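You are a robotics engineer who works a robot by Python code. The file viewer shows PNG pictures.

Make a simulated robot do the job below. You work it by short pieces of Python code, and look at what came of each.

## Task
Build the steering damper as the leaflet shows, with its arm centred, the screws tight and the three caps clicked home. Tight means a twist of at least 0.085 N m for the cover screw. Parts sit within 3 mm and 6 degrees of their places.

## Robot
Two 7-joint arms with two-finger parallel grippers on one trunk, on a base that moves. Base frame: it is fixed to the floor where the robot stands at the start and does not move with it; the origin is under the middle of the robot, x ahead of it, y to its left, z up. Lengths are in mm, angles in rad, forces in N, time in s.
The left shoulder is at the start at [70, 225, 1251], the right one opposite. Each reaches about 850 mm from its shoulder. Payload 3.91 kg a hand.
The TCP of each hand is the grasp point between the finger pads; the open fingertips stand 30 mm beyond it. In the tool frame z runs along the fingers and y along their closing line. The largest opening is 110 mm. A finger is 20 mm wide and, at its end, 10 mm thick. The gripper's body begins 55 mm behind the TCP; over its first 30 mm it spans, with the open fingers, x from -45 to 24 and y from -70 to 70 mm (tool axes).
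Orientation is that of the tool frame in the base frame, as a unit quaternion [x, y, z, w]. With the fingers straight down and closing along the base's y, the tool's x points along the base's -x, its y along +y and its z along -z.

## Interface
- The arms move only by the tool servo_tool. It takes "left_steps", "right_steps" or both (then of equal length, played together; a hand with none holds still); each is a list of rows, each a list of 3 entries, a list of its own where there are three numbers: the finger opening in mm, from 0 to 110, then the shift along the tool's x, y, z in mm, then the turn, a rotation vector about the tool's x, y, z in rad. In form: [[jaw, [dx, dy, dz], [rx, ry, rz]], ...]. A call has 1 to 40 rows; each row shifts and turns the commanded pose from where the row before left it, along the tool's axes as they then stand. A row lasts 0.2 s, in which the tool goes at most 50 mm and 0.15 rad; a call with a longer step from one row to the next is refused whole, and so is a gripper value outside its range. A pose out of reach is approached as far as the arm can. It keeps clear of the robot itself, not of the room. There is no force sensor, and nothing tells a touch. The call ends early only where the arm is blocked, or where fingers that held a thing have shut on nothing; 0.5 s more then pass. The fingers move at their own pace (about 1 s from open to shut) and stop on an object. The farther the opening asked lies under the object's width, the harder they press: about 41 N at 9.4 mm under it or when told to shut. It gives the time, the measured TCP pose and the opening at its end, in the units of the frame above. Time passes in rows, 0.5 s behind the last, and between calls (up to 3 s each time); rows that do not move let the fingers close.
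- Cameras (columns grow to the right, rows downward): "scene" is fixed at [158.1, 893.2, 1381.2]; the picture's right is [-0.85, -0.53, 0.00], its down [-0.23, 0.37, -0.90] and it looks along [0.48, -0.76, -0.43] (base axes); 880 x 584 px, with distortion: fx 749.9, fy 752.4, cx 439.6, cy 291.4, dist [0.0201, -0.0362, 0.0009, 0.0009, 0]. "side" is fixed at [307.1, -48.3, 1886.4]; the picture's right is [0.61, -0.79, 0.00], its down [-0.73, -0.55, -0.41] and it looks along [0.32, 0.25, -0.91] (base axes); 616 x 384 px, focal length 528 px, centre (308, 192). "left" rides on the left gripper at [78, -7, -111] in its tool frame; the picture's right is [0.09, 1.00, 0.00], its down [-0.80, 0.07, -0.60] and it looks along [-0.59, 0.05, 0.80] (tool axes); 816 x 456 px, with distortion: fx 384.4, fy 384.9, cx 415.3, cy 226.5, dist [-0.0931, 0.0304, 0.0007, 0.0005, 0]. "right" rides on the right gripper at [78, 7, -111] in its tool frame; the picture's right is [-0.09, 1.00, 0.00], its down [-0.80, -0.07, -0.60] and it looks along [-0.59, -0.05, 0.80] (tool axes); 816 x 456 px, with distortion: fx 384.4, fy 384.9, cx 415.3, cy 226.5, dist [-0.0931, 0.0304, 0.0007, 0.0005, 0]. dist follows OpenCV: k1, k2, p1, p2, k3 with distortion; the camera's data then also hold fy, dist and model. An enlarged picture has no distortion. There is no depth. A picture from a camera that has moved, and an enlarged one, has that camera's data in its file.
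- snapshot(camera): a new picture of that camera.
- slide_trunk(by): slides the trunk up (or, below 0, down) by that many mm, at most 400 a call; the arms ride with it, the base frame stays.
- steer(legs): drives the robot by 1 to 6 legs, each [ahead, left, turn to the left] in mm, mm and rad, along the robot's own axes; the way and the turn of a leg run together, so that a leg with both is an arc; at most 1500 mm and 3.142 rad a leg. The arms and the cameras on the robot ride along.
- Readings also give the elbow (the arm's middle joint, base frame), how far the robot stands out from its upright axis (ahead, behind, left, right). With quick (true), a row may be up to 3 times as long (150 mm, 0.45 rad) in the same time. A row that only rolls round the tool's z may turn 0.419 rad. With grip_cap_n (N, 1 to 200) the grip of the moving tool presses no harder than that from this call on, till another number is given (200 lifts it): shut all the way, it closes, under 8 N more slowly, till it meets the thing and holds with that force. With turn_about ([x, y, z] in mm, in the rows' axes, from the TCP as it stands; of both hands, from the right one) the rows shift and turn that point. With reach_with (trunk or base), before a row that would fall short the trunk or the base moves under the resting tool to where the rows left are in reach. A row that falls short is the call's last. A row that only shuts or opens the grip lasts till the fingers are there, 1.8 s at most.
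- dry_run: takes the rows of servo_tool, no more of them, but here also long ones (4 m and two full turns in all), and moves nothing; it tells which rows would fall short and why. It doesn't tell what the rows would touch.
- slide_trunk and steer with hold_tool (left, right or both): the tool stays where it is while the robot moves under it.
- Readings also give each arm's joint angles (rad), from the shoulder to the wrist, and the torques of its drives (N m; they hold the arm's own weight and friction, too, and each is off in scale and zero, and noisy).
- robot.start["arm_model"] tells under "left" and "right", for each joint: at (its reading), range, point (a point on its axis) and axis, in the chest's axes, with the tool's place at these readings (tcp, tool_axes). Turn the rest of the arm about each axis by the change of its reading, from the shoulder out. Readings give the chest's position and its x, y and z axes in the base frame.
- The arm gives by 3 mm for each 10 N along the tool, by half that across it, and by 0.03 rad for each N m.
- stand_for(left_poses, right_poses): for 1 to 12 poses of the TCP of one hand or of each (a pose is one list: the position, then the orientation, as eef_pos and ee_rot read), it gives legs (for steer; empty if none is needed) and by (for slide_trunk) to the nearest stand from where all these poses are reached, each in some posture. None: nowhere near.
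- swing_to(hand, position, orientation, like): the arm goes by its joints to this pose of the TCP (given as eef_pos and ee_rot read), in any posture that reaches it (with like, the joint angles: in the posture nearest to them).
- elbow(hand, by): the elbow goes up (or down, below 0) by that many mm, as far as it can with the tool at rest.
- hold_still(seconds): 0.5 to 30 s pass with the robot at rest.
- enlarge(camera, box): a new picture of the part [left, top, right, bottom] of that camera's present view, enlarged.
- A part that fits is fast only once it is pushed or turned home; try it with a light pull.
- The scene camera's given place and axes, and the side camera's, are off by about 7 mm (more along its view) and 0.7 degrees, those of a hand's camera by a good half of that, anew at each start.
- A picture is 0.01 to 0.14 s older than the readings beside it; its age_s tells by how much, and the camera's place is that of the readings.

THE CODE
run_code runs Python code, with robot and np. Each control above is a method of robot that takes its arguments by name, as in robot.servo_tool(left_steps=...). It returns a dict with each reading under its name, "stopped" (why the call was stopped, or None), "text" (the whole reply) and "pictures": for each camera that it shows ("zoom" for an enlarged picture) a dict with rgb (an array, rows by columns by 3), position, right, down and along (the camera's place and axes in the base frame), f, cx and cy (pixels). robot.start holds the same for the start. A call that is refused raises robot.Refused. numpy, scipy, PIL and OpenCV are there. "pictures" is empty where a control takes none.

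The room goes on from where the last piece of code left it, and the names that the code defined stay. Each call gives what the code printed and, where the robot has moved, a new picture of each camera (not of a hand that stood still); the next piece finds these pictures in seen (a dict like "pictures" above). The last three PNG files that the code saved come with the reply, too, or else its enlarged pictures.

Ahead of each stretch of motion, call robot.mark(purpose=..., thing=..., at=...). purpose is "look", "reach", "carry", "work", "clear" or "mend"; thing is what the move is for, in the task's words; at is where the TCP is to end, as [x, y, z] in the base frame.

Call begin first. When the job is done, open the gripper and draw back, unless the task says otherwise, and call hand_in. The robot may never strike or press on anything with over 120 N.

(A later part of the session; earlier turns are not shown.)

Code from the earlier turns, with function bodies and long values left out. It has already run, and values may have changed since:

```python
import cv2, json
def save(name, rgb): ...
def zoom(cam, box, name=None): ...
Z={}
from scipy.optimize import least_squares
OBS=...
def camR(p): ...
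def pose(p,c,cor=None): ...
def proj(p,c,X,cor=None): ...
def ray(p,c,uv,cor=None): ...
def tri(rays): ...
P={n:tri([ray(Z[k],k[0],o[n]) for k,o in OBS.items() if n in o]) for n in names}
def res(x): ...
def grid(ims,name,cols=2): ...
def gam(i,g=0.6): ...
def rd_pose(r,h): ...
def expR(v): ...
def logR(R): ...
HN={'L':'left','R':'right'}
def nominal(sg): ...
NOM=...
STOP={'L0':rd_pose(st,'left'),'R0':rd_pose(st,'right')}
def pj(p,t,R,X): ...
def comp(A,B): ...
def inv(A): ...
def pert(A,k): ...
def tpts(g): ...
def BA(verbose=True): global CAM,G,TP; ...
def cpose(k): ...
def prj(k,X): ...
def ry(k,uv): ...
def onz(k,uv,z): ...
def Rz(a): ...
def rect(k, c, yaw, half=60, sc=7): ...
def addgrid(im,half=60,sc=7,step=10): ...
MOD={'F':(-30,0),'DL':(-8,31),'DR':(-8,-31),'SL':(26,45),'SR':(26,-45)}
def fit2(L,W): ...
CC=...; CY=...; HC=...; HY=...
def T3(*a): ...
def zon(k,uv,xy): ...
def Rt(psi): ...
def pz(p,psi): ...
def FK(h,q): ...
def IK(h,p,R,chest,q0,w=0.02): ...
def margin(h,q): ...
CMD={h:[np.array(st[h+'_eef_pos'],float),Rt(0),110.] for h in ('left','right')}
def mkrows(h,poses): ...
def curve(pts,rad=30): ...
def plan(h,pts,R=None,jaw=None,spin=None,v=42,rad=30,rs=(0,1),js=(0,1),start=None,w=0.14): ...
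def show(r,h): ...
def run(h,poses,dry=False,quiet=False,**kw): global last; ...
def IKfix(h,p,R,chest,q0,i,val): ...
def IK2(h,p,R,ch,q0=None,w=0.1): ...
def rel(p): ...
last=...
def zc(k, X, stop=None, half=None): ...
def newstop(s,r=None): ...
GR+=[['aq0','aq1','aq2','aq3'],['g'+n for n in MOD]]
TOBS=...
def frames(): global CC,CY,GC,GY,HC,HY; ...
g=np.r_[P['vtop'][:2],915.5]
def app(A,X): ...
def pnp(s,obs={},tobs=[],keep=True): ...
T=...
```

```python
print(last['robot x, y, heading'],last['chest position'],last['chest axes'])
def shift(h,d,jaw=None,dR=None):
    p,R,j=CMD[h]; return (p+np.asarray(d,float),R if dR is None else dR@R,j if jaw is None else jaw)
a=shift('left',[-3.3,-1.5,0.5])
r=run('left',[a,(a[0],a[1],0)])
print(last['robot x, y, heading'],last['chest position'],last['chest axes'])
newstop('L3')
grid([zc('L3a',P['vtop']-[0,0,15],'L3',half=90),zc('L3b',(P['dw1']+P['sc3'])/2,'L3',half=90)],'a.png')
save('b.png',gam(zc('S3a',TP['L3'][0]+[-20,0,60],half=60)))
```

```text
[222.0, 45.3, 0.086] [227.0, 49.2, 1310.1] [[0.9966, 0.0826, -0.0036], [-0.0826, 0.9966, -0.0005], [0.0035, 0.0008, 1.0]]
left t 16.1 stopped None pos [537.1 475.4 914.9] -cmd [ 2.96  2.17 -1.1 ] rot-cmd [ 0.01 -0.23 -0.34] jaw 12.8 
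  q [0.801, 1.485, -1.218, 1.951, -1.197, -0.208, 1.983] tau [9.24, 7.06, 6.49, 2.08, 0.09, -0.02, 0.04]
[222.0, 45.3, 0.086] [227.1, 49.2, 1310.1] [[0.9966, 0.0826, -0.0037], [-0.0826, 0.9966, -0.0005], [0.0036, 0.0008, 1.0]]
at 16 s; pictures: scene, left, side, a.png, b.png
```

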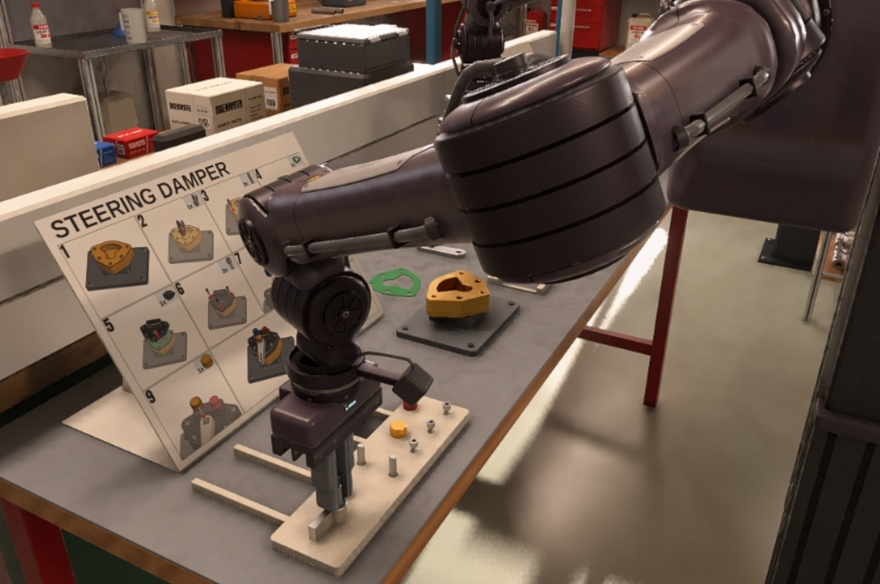

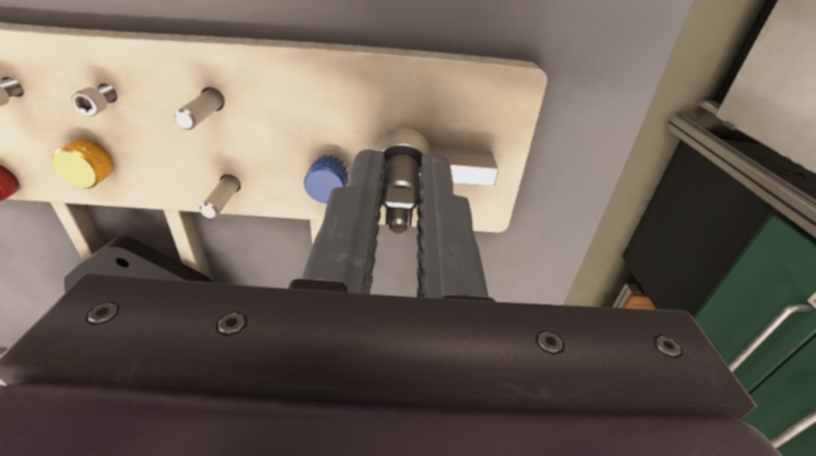

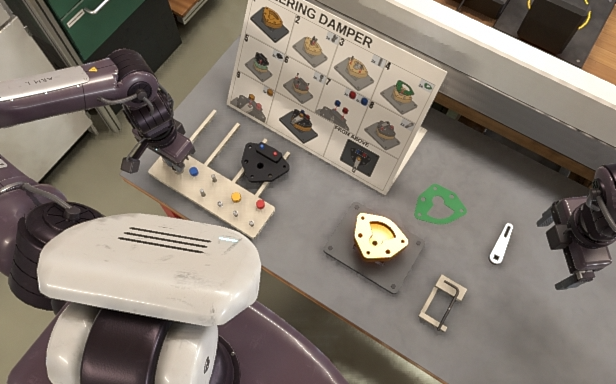

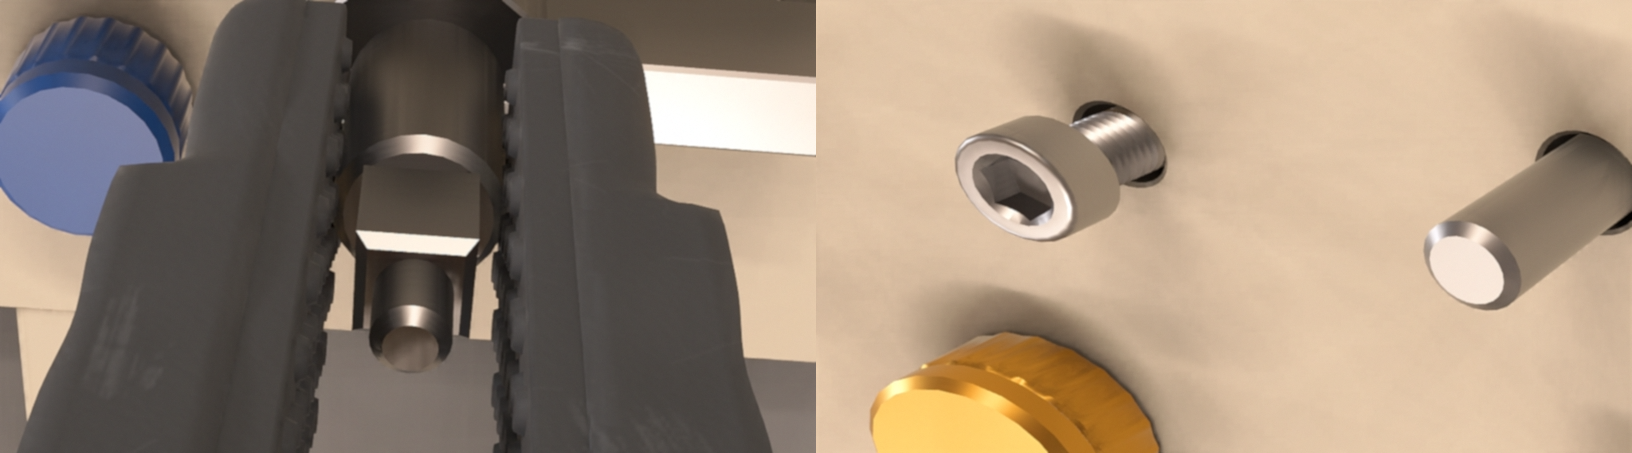

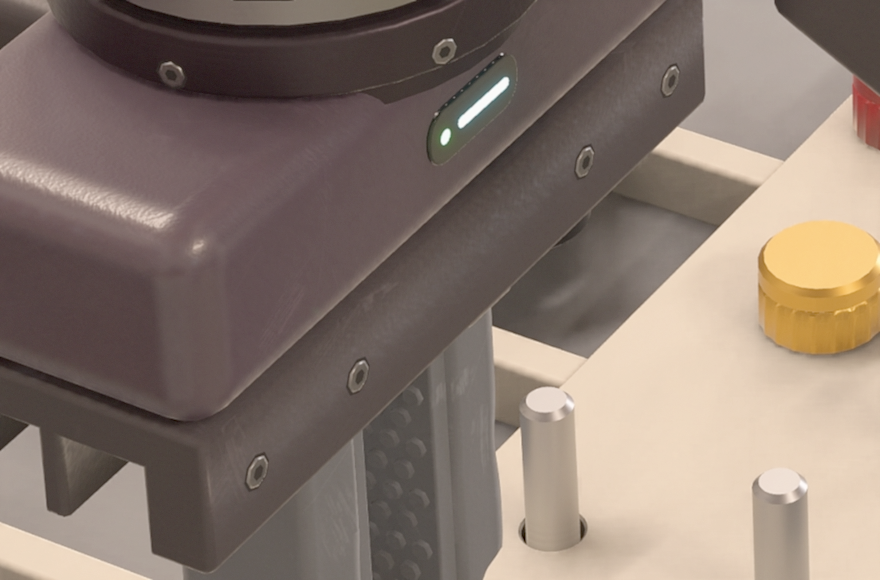

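```python
T=pnp('L3',{'L3b':dict(sc3=(195,190),dw1=(651,269))},[('S3a','g3',(258,471)),('S3a','g2',(359,376)),('S3a','g1',(585,162)),('S3a','g0',(672,81))])
Tv=inv(T); t,d=ry('L3a',(410,349)); X=t+d*(P['vtop'][2]-t[2])/d[2]; VT=app(Tv,X); print('vtop in tool',VT)
CMD['left']=[T[0].copy(),T[1].copy(),0]
pc=plan('left',[T[0]+[0,0,55],[600,240,985],[HC[0],HC[1],976]],Rt(-85.3),spin=-90,rs=(.12,.95),rad=30)
d=run('left',pc,dry=True)
```

```text
resid [-0.3 -0.1  0.1  0.2 -0.9  0.5 -0.2 -0.3  1.1 -0.3  0.3 -0.4]
L3 [537.35 474.58 914.35] sd [0.24 0.32 0.35] | -read [ 0.25 -0.82 -0.55] [-0.05  0.01  0.07] | -cmd [ 3.22  1.35 -1.65] [-0.05 -0.22 -0.28] | tilt [-0.05 -0.22]
vtop in tool [-0.57 -0.05 -3.97]
15 rows: every row is in reach
at 16 s; pictures: scene, side
```

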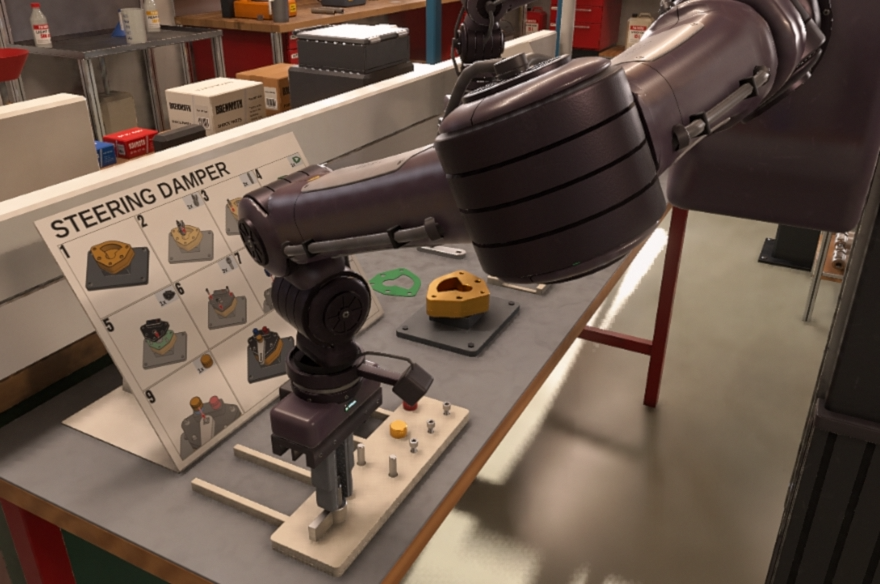

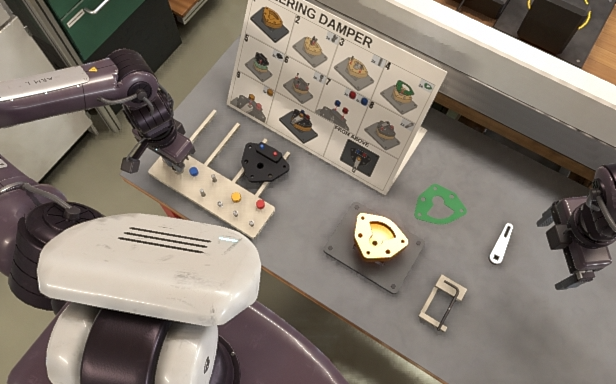

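```python
def mark(p,t,at): robot.mark(purpose=p,thing=t,at=[float(v) for v in at])
mark('carry','vane shaft',[HC[0],HC[1],942.5])
a=shift('left',[0,0,8])
pc=[a]+plan('left',[T[0]+[0,0,60],[600,240,990],[HC[0],HC[1],978]],Rt(-85.3),spin=-90,rs=(.1,.95),rad=30,start=a)
r=run('left',pc); print(r['chest position'],r['chest axes'])
newstop('L4')
grid([zc('L4'+n,P['h'+n],'L4') for n in ('F','DL','SL','SR')],'a.png')
grid([gam(zc('S4a',app(TP['L4'],[22,0,-64]),half=60)),zc('S4b',HC+[0,0,20],half=50)],'b.png')
```

```text
left t 20.5 stopped None pos [647.4  43.6 975.8] -cmd [-0.69  0.41 -2.2 ] rot-cmd [ 0.08 -0.08  0.24] jaw 12.8 
  q [1.691, 0.068, -1.93, 1.609, -1.216, 0.101, 1.541] tau [19.1, 1.32, 7.28, 0.15, 0.02, -0.01, 0.05]
[229.4, 47.0, 1309.8] [[0.9966, 0.0826, -0.0047], [-0.0826, 0.9966, 0.0014], [0.0048, -0.0011, 1.0]]
at 21 s; pictures: scene, left, side, a.png, b.png
```

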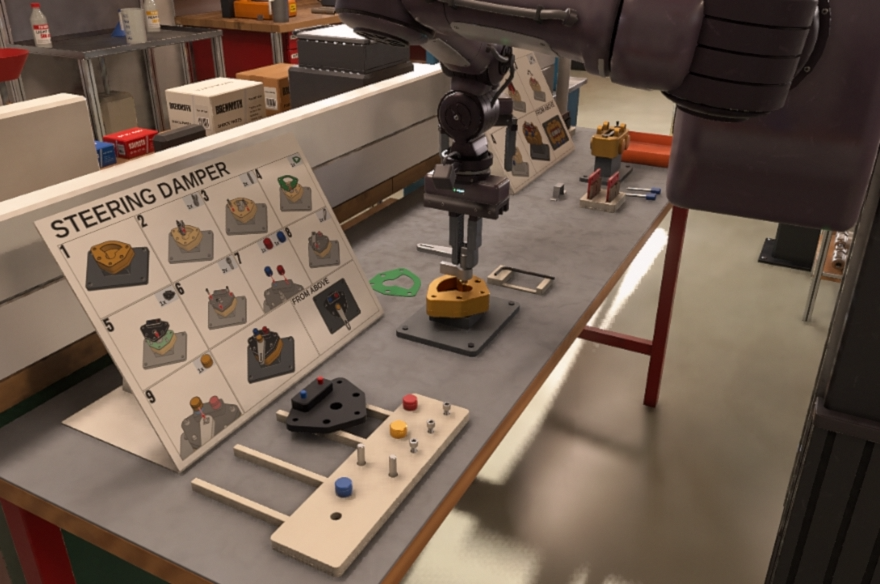

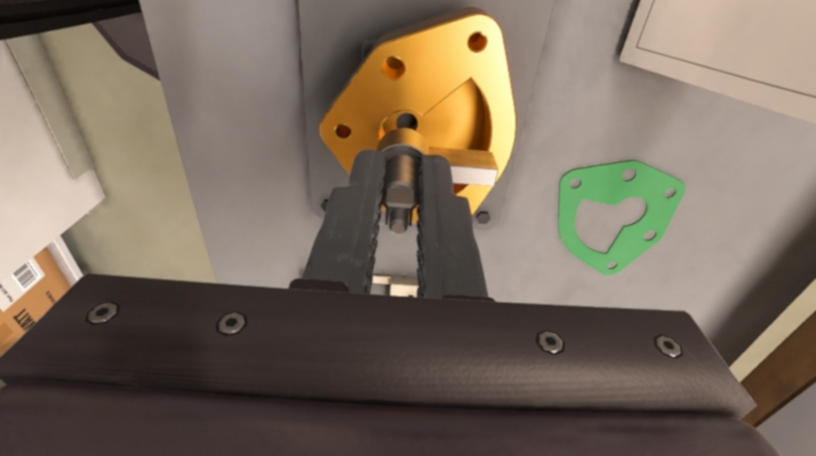

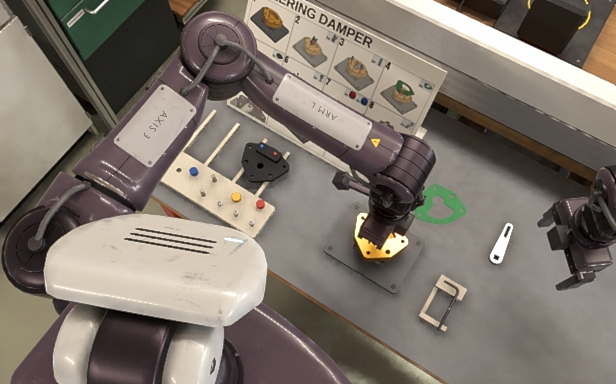

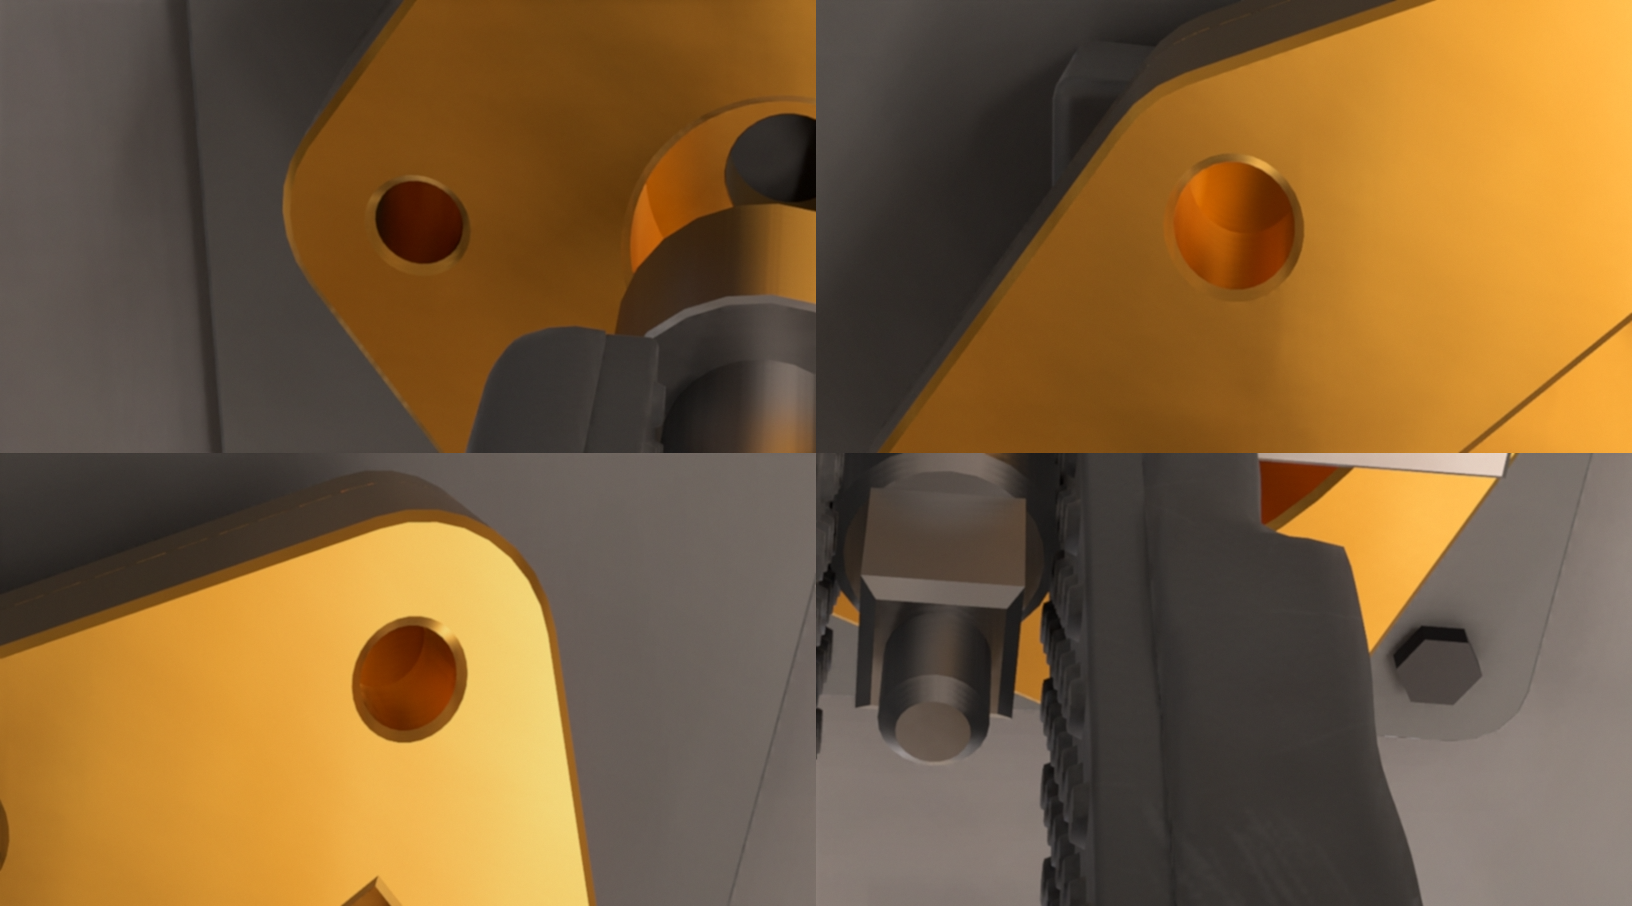

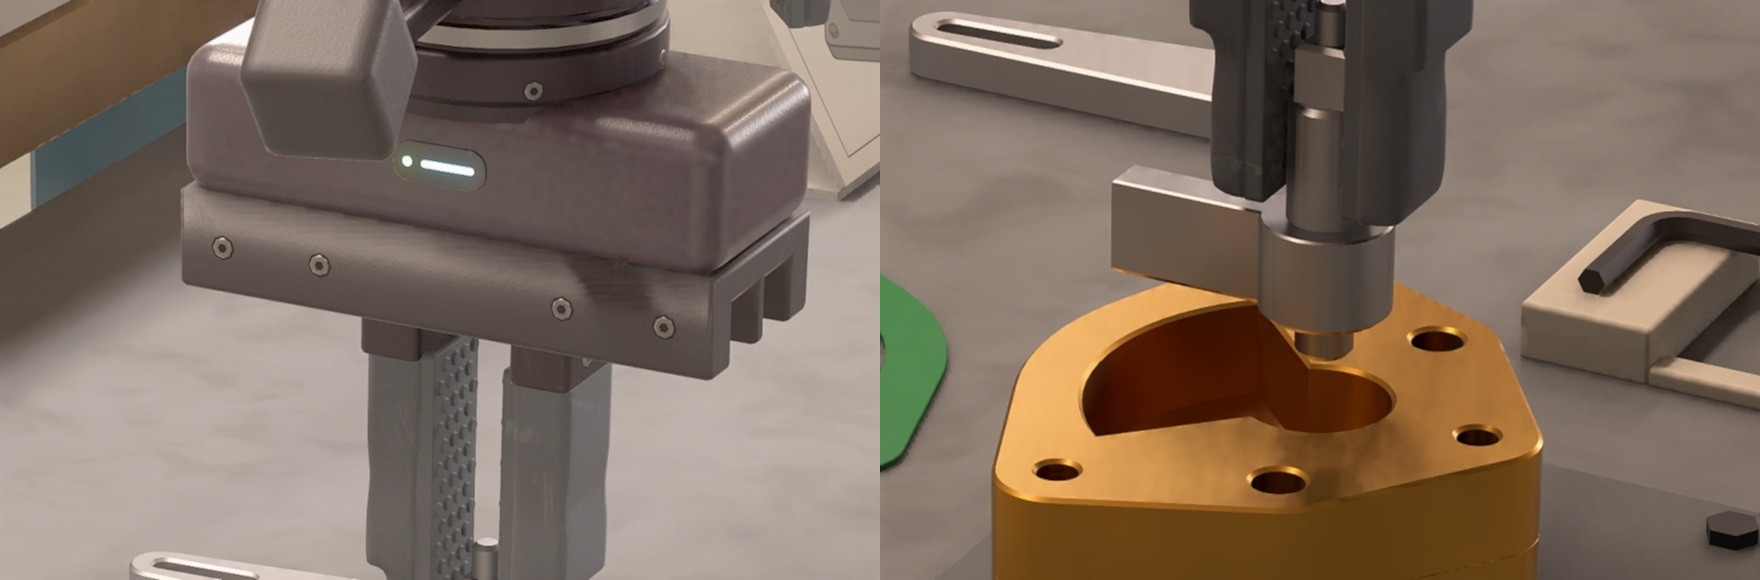

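```python
grid([zc('L4g',(P['gDR']+P['gSR']+P['gF'])/3,'L4',half=75),zc('L4h',(P['gDL']+P['gSL'])/2,'L4'),zc('L4v',HC+[12,0,32],'L4'),zc('L4b',P['bFR'],'L4')],'a.png')
T=pnp('L4',{'L4F':dict(hF=(418,224)),'L4DL':dict(hDL=(418,227)),'L4SL':dict(hSL=(410,226)),'L4SR':dict(bBR=(622,219))},[('S4a','g3',(222,247)),('S4a','g2',(319,265)),('S4a','g1',(561,309)),('S4a','g0',(664,328))])
X,e=T3('L4SR',(117,279),'S4a',(486,542)); print('vtop',X-HC,e,app(inv(T),X))
for uv in [(379,260),(514,260),(415,345),(473,345)]: print(np.array(zon('S4b',uv,HC)))
print('journal bottom',np.array(zon('S4b',(444,355),HC)))
```

```text
resid [ 1.4  0.8  0.3 -0.1 -0.7 -0.8 -1.1 -0.5 -0.4  1.1 -0.4  0.5  0.1  0.2 -0.2 -0.3]
L4 [646.96  43.12 976.81] sd [0.11 0.08 0.13] | -read [-0.44 -0.48  1.01] [0.19 0.03 0.03] | -cmd [-1.13 -0.07 -1.19] [ 0.28 -0.04  0.28] | tilt [ 0.28 -0.04]
vtop [-1.03 -0.43 72.89] [0.13 0.13] [-0.35  0.07 -4.13]
[933.46  10.18]
[933.99 -12.48]
[917.75   3.86]
[917.99  -5.94]
journal bottom [915.99  -1.08]
at 21 s; pictures: a.png
```

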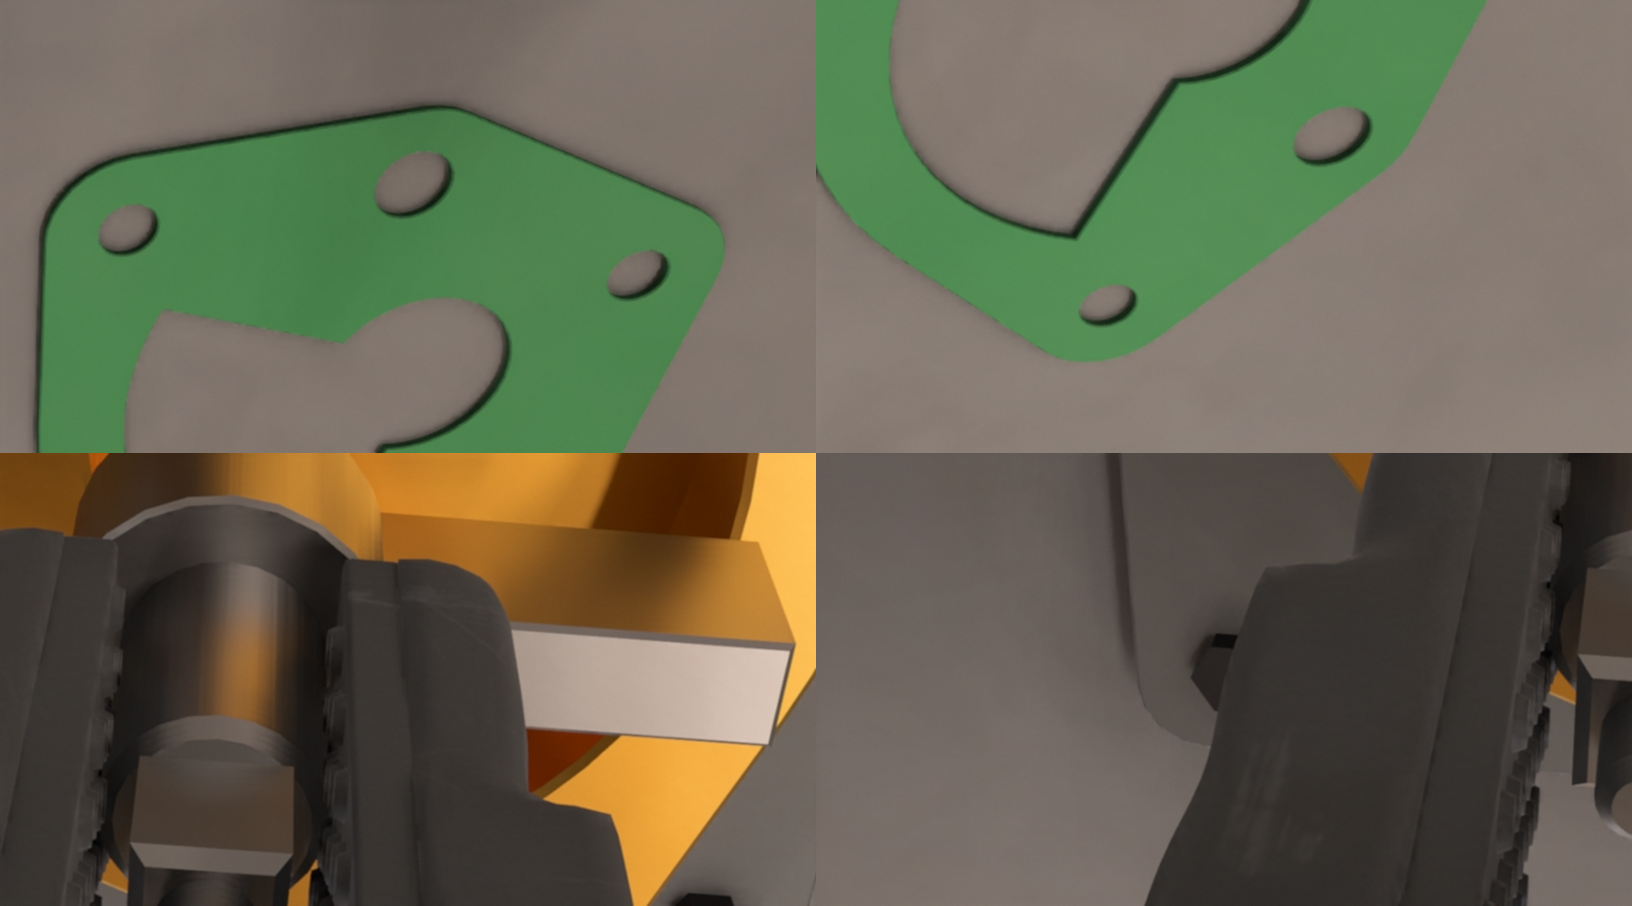

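```python
OBS['L4g']=dict(gSR=(128,229),gDR=(413,183),gF=(637,274));OBS['L4h']=dict(gDL=(517,135),gSL=(292,305))
SSD=(0.8,0.002)
BA(False);frames()
T=TP['L4'];X,e=T3('L4SR',(117,279),'S4a',(486,542)); print('vtop',X-HC,e,app(inv(T),X))
B=Rz(HY)
for nm,a,b,dz in (('topfront',(512,170),(795,191),39.4),('botfront',(383,59),(758,90),55.3),('topback',(527,277),(770,292),39.2)):
    A_=B.T@(onz('L4v',a,X[2]-dz)-HC);B_=B.T@(onz('L4v',b,X[2]-dz)-HC); print(nm,A_,B_,np.degrees(np.arctan2(*(B_-A_)[1::-1])))
print('hub centre by tool axis',app(T,app(inv(T),X)+[0,0,56])-HC, 'tilt',np.degrees(np.cross([0,0,-1],T[1][:,2])))
```

```text
cost 118.17917997624538 285
[('S_f2', 'mm', array([-0.6, -2.5]))]
S [  3.57  -2.05 -17.46] [-0.46 -0.02 -0.37] [0.78 0.79 1.01] [0.04 0.05 0.05]
T [-1.07 -2.1  -0.17] [-0.34  0.15  0.11] [2.13 2.13 1.15] [0.11 0.11 0.05]
L [ 5.74  0.02 10.96] [ 0.42 -0.15  0.09] [0.06 0.25 0.34] [0.07 0.03 0.03]
R [-2.32  0.83 -8.31] [ 0.23 -0.08  0.2 ] [0.08 0.27 0.36] [0.07 0.04 0.03]
L0 [ 0.71 -0.98 -0.32] [-0.09 -0.06 -0.03]
R0 [0.18 1.55 0.32] [-0.05 -0.03  0.07]
L1 [-0.75  0.33  0.36] [-0.07  0.1   0.06]
R1 [ 0.28 -0.13 -0.58] [ 0.1  -0.01  0.04]
L2 [-0.32 -0.46  0.65] [ 0.11  0.04 -0.1 ]
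L3 [-0.03 -0.23  0.44] [ 0.02 -0.02 -0.06]
L4 [-0.19 -0.45 -0.75] [ 0.03  0.12 -0.04]
[  9.67  55.83  30.02  23.6  -64.04  25.2   45.94]
[648.05  43.36 907.68] 4.636507634227147 [648.93 339.03 871.49] 4.741520244470859 [819.99  -7.54 851.08] -136.87187610238527
vtop [-0.97 -0.44 72.94] [0.13 0.13] [-0.44  0.07 -4.07]
topfront [18.11  3.81 33.54] [37.41  4.02 33.54] 0.608781059727323
botfront [ 9.83  3.95 17.64] [37.49  4.06 17.64] 0.2249855618882752
topback [20.32 -4.12 33.74] [37.33 -3.74 33.74] 1.2678456160068716
hub centre by tool axis [-0.93 -0.24 16.94] tilt [ 0.2  -0.04  0.  ]
at 21 s; pictures: none, as the robot has not moved
```

```python
def sync(s): h=HN[s[0]]; CMD[h]=[TP[s][0].copy(),TP[s][1].copy(),CMD[h][2]]
sync('L4'); p,R,j=CMD['left']; R2=Rz(np.radians(-0.5))@R
r=run('left',[(p+[0.95,0.2,-d],R2,0) for d in (6,12,17,22,26,30,33,35.6)])
newstop('L5')
grid([zc('L5'+n,P['h'+n],'L5') for n in ('F','DL','SL')]+[zc('L5v',TP['L5'][0],'L5')],'a.png')
grid([gam(zc('S5a',app(TP['L5'],[22,0,-64]),half=60)),zc('S5b',HC+[0,0,20],half=50)],'b.png')
```

```text
left t 22.4 stopped None pos [648.6  43.5 941.3] -cmd [ 0.68 -0.08  0.35] rot-cmd [-0.13  0.29  0.05] jaw 12.8 
  q [1.637, 0.044, -1.99, 1.553, -1.155, 0.072, 1.506] tau [20.18, 1.05, 6.82, -0.04, -0.22, -0.36, 0.07]
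at 22 s; pictures: scene, left, side, a.png, b.png
```

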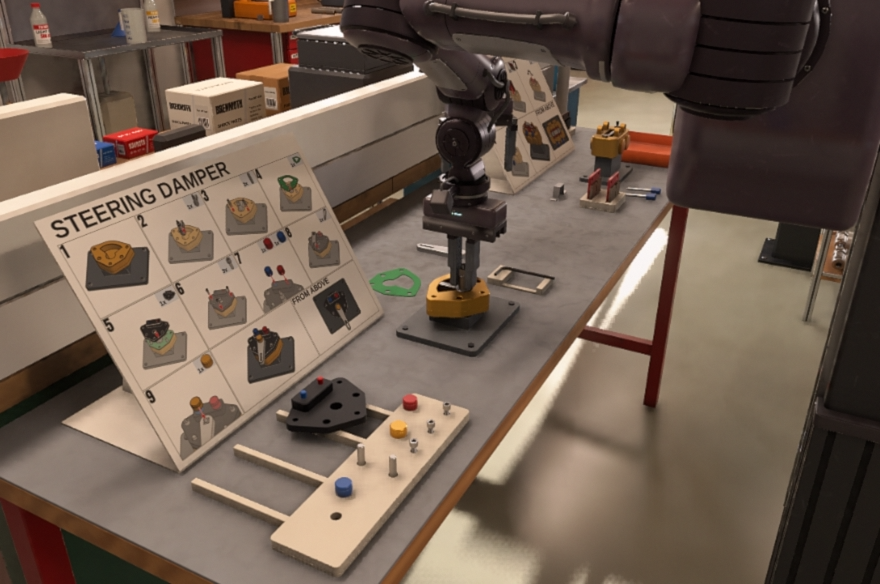

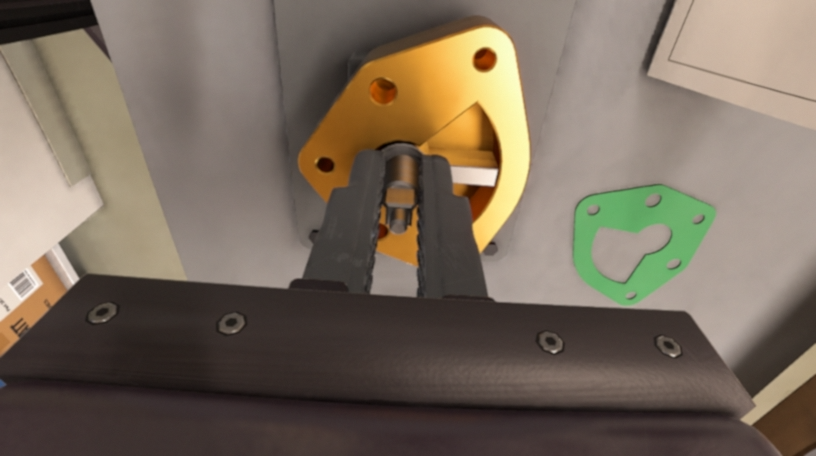

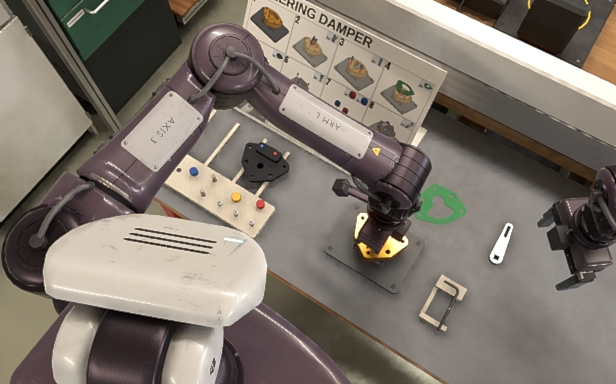

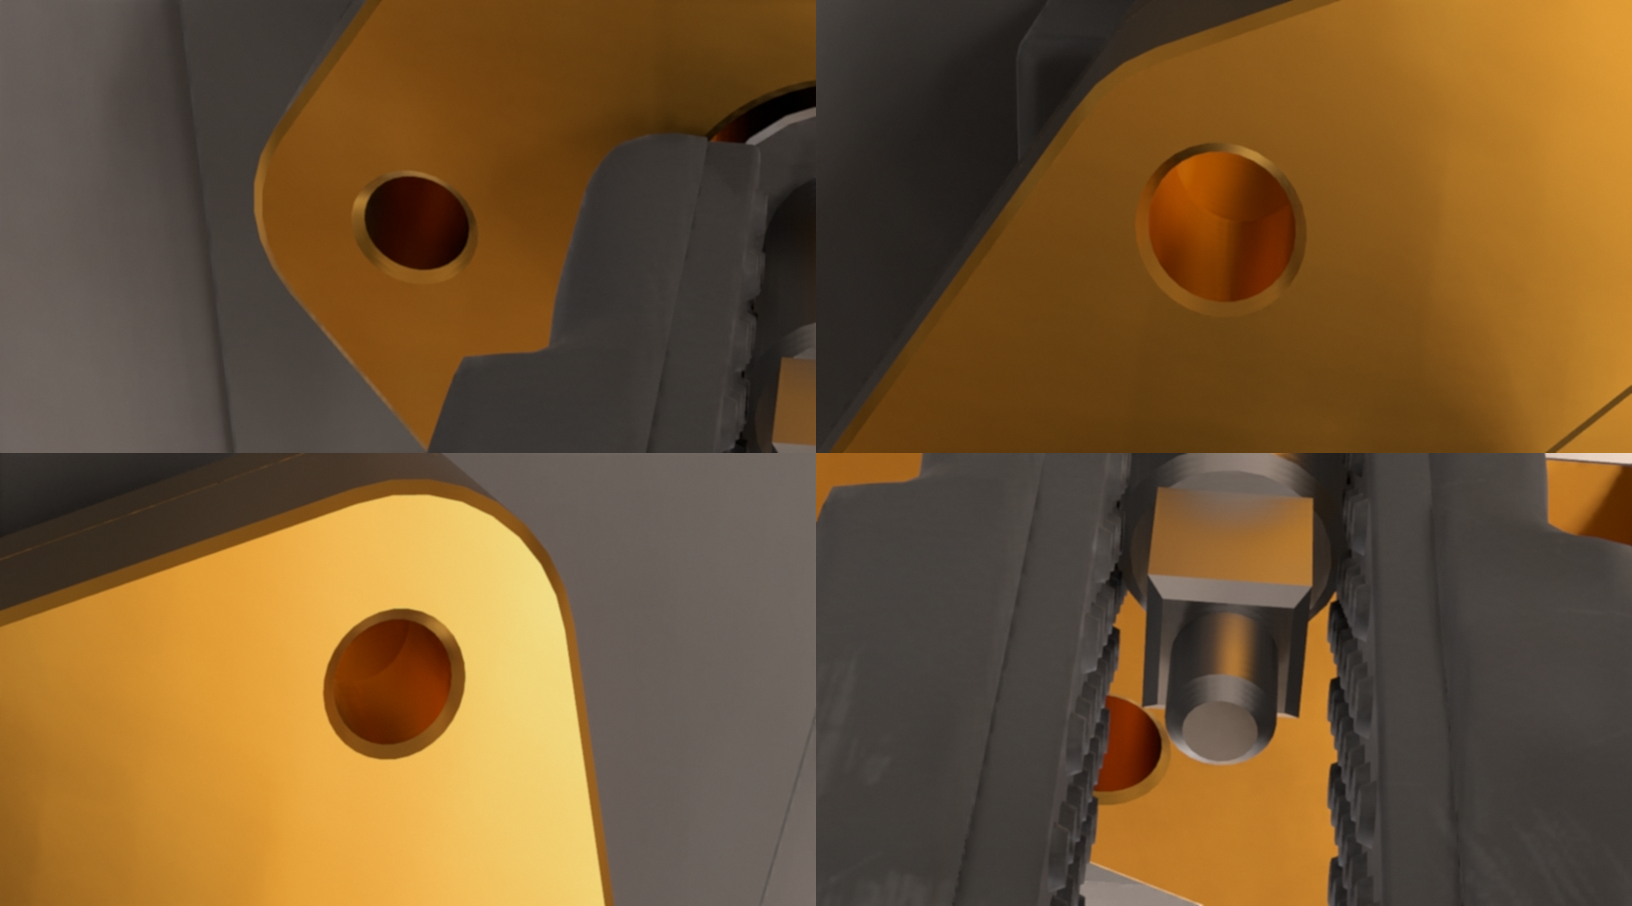

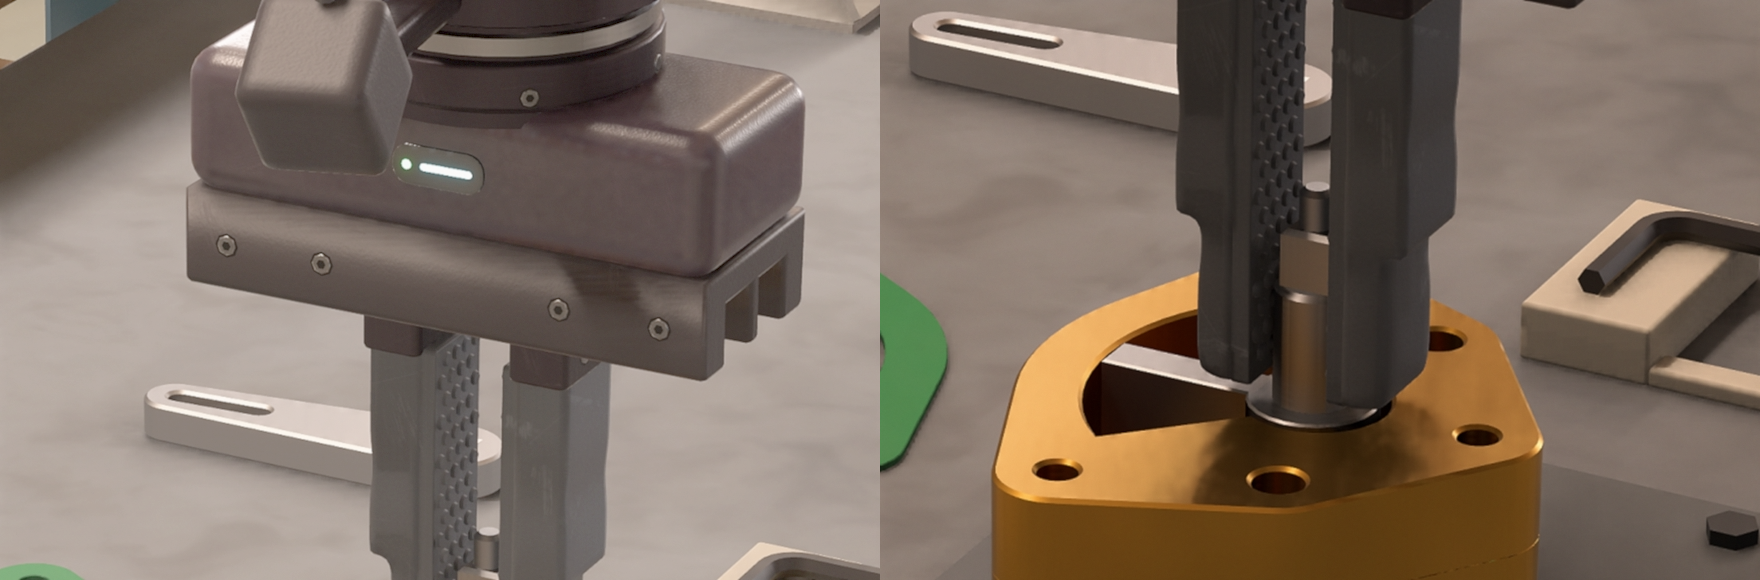

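```python
from scipy.ndimage import map_coordinates, gaussian_filter
def patch(k,X,ax,half,sc):
    n=int(2*half*sc)+1; g=(np.arange(n)-(n-1)/2)/sc; A,B_=np.meshgrid(g,g)
    uv=prj(k,np.asarray(X)+A[...,None]*ax[0]+B_[...,None]*ax[1]).astype(np.float32)
    return cv2.remap(Z[k]['rgb'],uv[...,0],uv[...,1],cv2.INTER_CUBIC,borderMode=cv2.BORDER_REPLICATE)
DBG=[]
def ring(k,X,rads,ax=None,srch=2.0,sig=0.09,sign=0):
    # centre of a circular edge lying in the plane through X; returns pixel, 3D point, radius, score
    ax=np.array([[0,-1.,0],[-1.,0,0]]) if ax is None else np.asarray(ax); sc=20; half=max(rads)+srch+1.0
    im=patch(k,X,ax,half,sc); f=np.log(im.astype(np.float32).sum(2)+40); f=gaussian_filter(f,sig*sc)
    gy,gx=np.gradient(f); m=np.hypot(gx,gy); nrm=np.percentile(m,85)+1e-6; w=np.tanh(m/nrm)/(m+1e-9)
    c=(im.shape[0]-1)/2; th=np.linspace(0,2*np.pi,72,endpoint=False); best=(-9,)
    o=np.arange(-srch*sc,srch*sc+1); OX,OY=np.meshgrid(o,o)
    for r_ in rads:
        xs=c+OX[...,None]+r_*sc*np.cos(th); ys=c+OY[...,None]+r_*sc*np.sin(th)
        xi=np.rint(xs).astype(int);yi=np.rint(ys).astype(int)
        d=(gx[yi,xi]*np.cos(th)+gy[yi,xi]*np.sin(th)); cs=np.abs(d)/(m[yi,xi]+1e-9)
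        v=(np.abs(d) if sign==0 else np.maximum(sign*d,0))*w[yi,xi]*cs**4
        S=gaussian_filter(v.mean(-1),0.8); i=np.unravel_index(S.argmax(),S.shape)
        if S[i]>best[0]: best=(S[i],OX[i]/sc,OY[i]/sc,r_)
    s_,a,b,r_=best; Y=np.asarray(X)+a*ax[0]+b*ax[1]
    d=gam(im).copy()
    for t_ in th[::3]: cv2.circle(d,(int(c+(a+r_*np.cos(t_))*sc+.5),int(c+(b+r_*np.sin(t_))*sc+.5)),max(1,int(half/4)),(0,255,255),-1)
    DBG.append(cv2.resize(d,(160,160),interpolation=cv2.INTER_AREA))
    return prj(k,Y),Y,r_,s_
def dbg(name='d.png',cols=8):
    if DBG: grid(list(DBG),name,min(cols,len(DBG)))
    DBG.clear()
for n in ('F','DL','SL'): print(n,ring('L5'+n,P['h'+n],np.arange(4.0,4.5,.1) if n!='DL' else np.arange(5.0,5.6,.1)))
def gmarks(s,k=None,which=range(4),minsc=0.45):
    T=TP[s]; out=[]
    v=CAM['S'][0]-T[0]; v/=np.linalg.norm(v)
    if v@T[1][:,0]<0.4: return out
    if k is None: k='S'+s+'g'; zc(k,app(T,[22,0,-64]),half=60)
    for i in which:
        uv,Y,r_,sc=ring(k,app(T,tpts(G)[f'g{i}']),[1.65],ax=[T[1][:,1],T[1][:,2]],srch=3.5,sig=0.12,sign=-1)
        if sc>minsc: out.append((k,f'g{i}',uv))
        else: print('weak',i,sc)
    return out
print(gmarks('L5','S5a')); dbg()
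```

```text
F (array([414.05, 227.49]), array([618.07,  41.06, 907.68]), np.float64(4.299999999999999), np.float64(0.8500616839724721))
DL (array([404.82, 230.69]), array([637.29,  73.52, 907.69]), np.float64(5.299999999999999), np.float64(0.8822656125519427))
SL (array([393.81, 231.58]), array([669.74,  90.11, 907.68]), np.float64(4.299999999999999), np.float64(0.9951817150634537))
[('S5a', 'g0', array([657.81, 330.32])), ('S5a', 'g1', array([557.88, 310.76])), ('S5a', 'g2', array([318.9 , 263.84])), ('S5a', 'g3', array([225.2 , 246.96]))]
at 22 s; pictures: d.png
```

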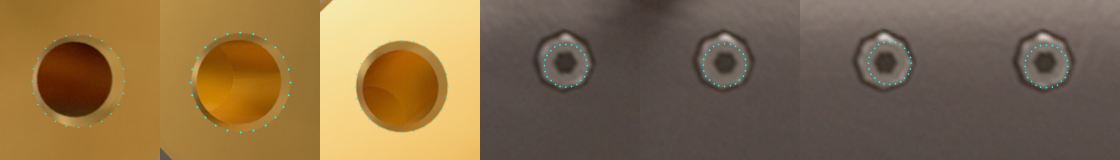

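```python
def gmarks(s,k=None,which=range(4),minsc=0.5):
    T=TP[s]; out=[]
    v=CAM['S'][0]-T[0]; v/=np.linalg.norm(v)
    if v@T[1][:,0]<0.4: return out
    if k is None: k='S'+s+'g'; zc(k,app(T,[22,0,-64]),half=60)
    for i in which:
        ax=[T[1][:,1],T[1][:,2]]
        uv,Y,r_,sc=ring(k,app(T,tpts(G)[f'g{i}']),[2.0],ax=ax,srch=3.5,sig=0.12,sign=-1); DBG.pop()
        uv,Y,r_,sc2=ring(k,Y,[0.85],ax=ax,srch=0.5,sig=0.12,sign=1)
        if min(sc,sc2)>minsc: out.append((k,f'g{i}',uv))
        else: print('weak',i,sc,sc2)
    return out
RAD={'hF':[4.3],'hSL':[4.3],'hSR':[4.3],'hDL':[5.3],'hDR':[5.3]}
def locate(s,pts,minsc=0.5,which=range(4),new=True,srch=2.5):
    if new: newstop(s)
    obs={}
    for n in pts:
        k=s+n; zc(k,P[n],s); uv,Y,r_,sc=ring(k,P[n],RAD[n],srch=srch)
        if sc>minsc: obs[k]={n:uv}
        print(f' {n}:{r_:.2f}/{sc:.2f}',end='')
    print()
    return pnp(s,obs,gmarks(s,which=which))
T=locate('L5',['hF','hDL','hSL'])
X,e=T3('L5v',(403,278),'S5b',(437,187)); print('vtop',X-HC,e,app(inv(T),X))
dbg()
```

```text
hF:4.30/0.84 hDL:5.30/0.89 hSL:4.30/1.00
 resid [ 0.6 -0.9 -0.2 -0.1 -0.3  0.5 -0.1  0.7 -0.1  0.3 -0.   0.4 -0.   0.3]
L5 [648.88  43.88 942.61] sd [0.1  0.07 0.16] | -read [0.28 0.38 1.31] [ 0.12 -0.02 -0.05] | -cmd [0.96 0.31 1.65] [-0.01  0.27  0.01] | tilt [0.19 0.23]
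vtop [ 0.84 -0.07 38.85] [0.04 0.04] [-0.57 -0.06 -3.92]
at 22 s; pictures: d.png
```

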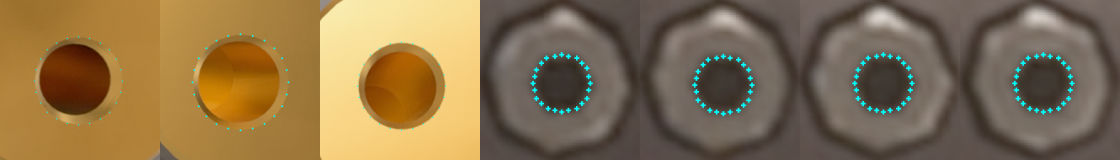

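```python
for k,n,rr in (('L2b','dw1',np.arange(2.7,3.4,.1)),('L2b','sc3',np.arange(2.8,4.6,.1)),('L1d','gold',np.arange(8,9.4,.1)),('L1d','red',np.arange(7,8.6,.1)),('L1a','blue',np.arange(7,8.6,.1)),('L1e','cSL',np.arange(3,4.4,.1))):
    o=ring(k,P[n],rr,srch=1); print(n,o[1]-P[n],o[2:]); RAD[n]=[o[2]]
RAD['dw2']=RAD['dw1'];RAD['sc1']=RAD['sc2']=RAD['sc3']
OFFT=np.array([1.1,0.1,1.2])
mark('clear','vane shaft',CMD['left'][0]+[0,0,45])
a=shift('left',[0,0,1.2],jaw=0); b=(a[0],a[1],22); c=(a[0]+[0,0,14],a[1],22)
g=np.r_[P['dw2'][:2],P['dw2'][2]-10+30]
r=run('left',[a,b],quiet=True)
mark('reach','dowel pin',g)
g=g-OFFT
pl=[c]+plan('left',[a[0]+[0,0,58],g+[0,0,62],g+[0,0,8]],Rt(-45),jaw=22,rs=(.12,.85),rad=22,start=c)+[(g,Rt(-45),22)]
r=run('left',pl)
T=locate('L6',['dw1','dw2','sc3','gold'],srch=3)
print(app(inv(T),P['dw2'])); dbg()
zc('S6b',HC+[0,0,20],half=50); save('a.png',Z['S6b']['rgb'])
```

```text
dw1 [0.05 0.   0.  ] (np.float64(3.0000000000000004), np.float64(0.8739074253437499))
sc3 [-0.05  0.2   0.  ] (np.float64(3.3000000000000003), np.float64(0.8260140519207917))
gold [0.15 0.05 0.  ] (np.float64(8.899999999999997), np.float64(0.9331870466290719))
red [ 0.35 -0.05  0.  ] (np.float64(7.899999999999997), np.float64(0.8765426387908575))
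blue [0.3  0.05 0.  ] (np.float64(7.9999999999999964), np.float64(0.9643548184890745))
cSL [-0.1  -0.05  0.  ] (np.float64(3.8000000000000007), np.float64(0.98509982592433))
left t 27.4 stopped None pos [565.7 397.6 905.5] -cmd [0.79 0.37 0.38] rot-cmd [-0.12  0.3  -0.28] jaw 22.0 
  q [1.639, 1.213, -2.155, 1.993, -1.079, -0.182, 1.422] tau [12.8, -0.14, 6.35, 1.69, -0.13, 0.11, 0.07]
 dw1:3.00/0.84 dw2:3.00/0.94 sc3:3.30/0.84 gold:8.90/0.51
 resid [ 0.7 -0.1  0.4  1.  -2.2 -0.1  1.4 -0.2 -0.1 -0.4 -0.4 -0.5 -0.1 -0.2 -0.4 -0.3]
L6 [565.92 397.01 905.78] sd [0.11 0.05 0.15] | -read [ 0.22 -0.59  0.28] [-0.05 -0.12 -0.01] | -cmd [ 1.01 -0.22  0.66] [-0.18  0.18 -0.3 ] | tilt [-0.18  0.18]
[ 0.16  0.37 19.46]
at 27 s; pictures: scene, left, side, d.png, a.png
```

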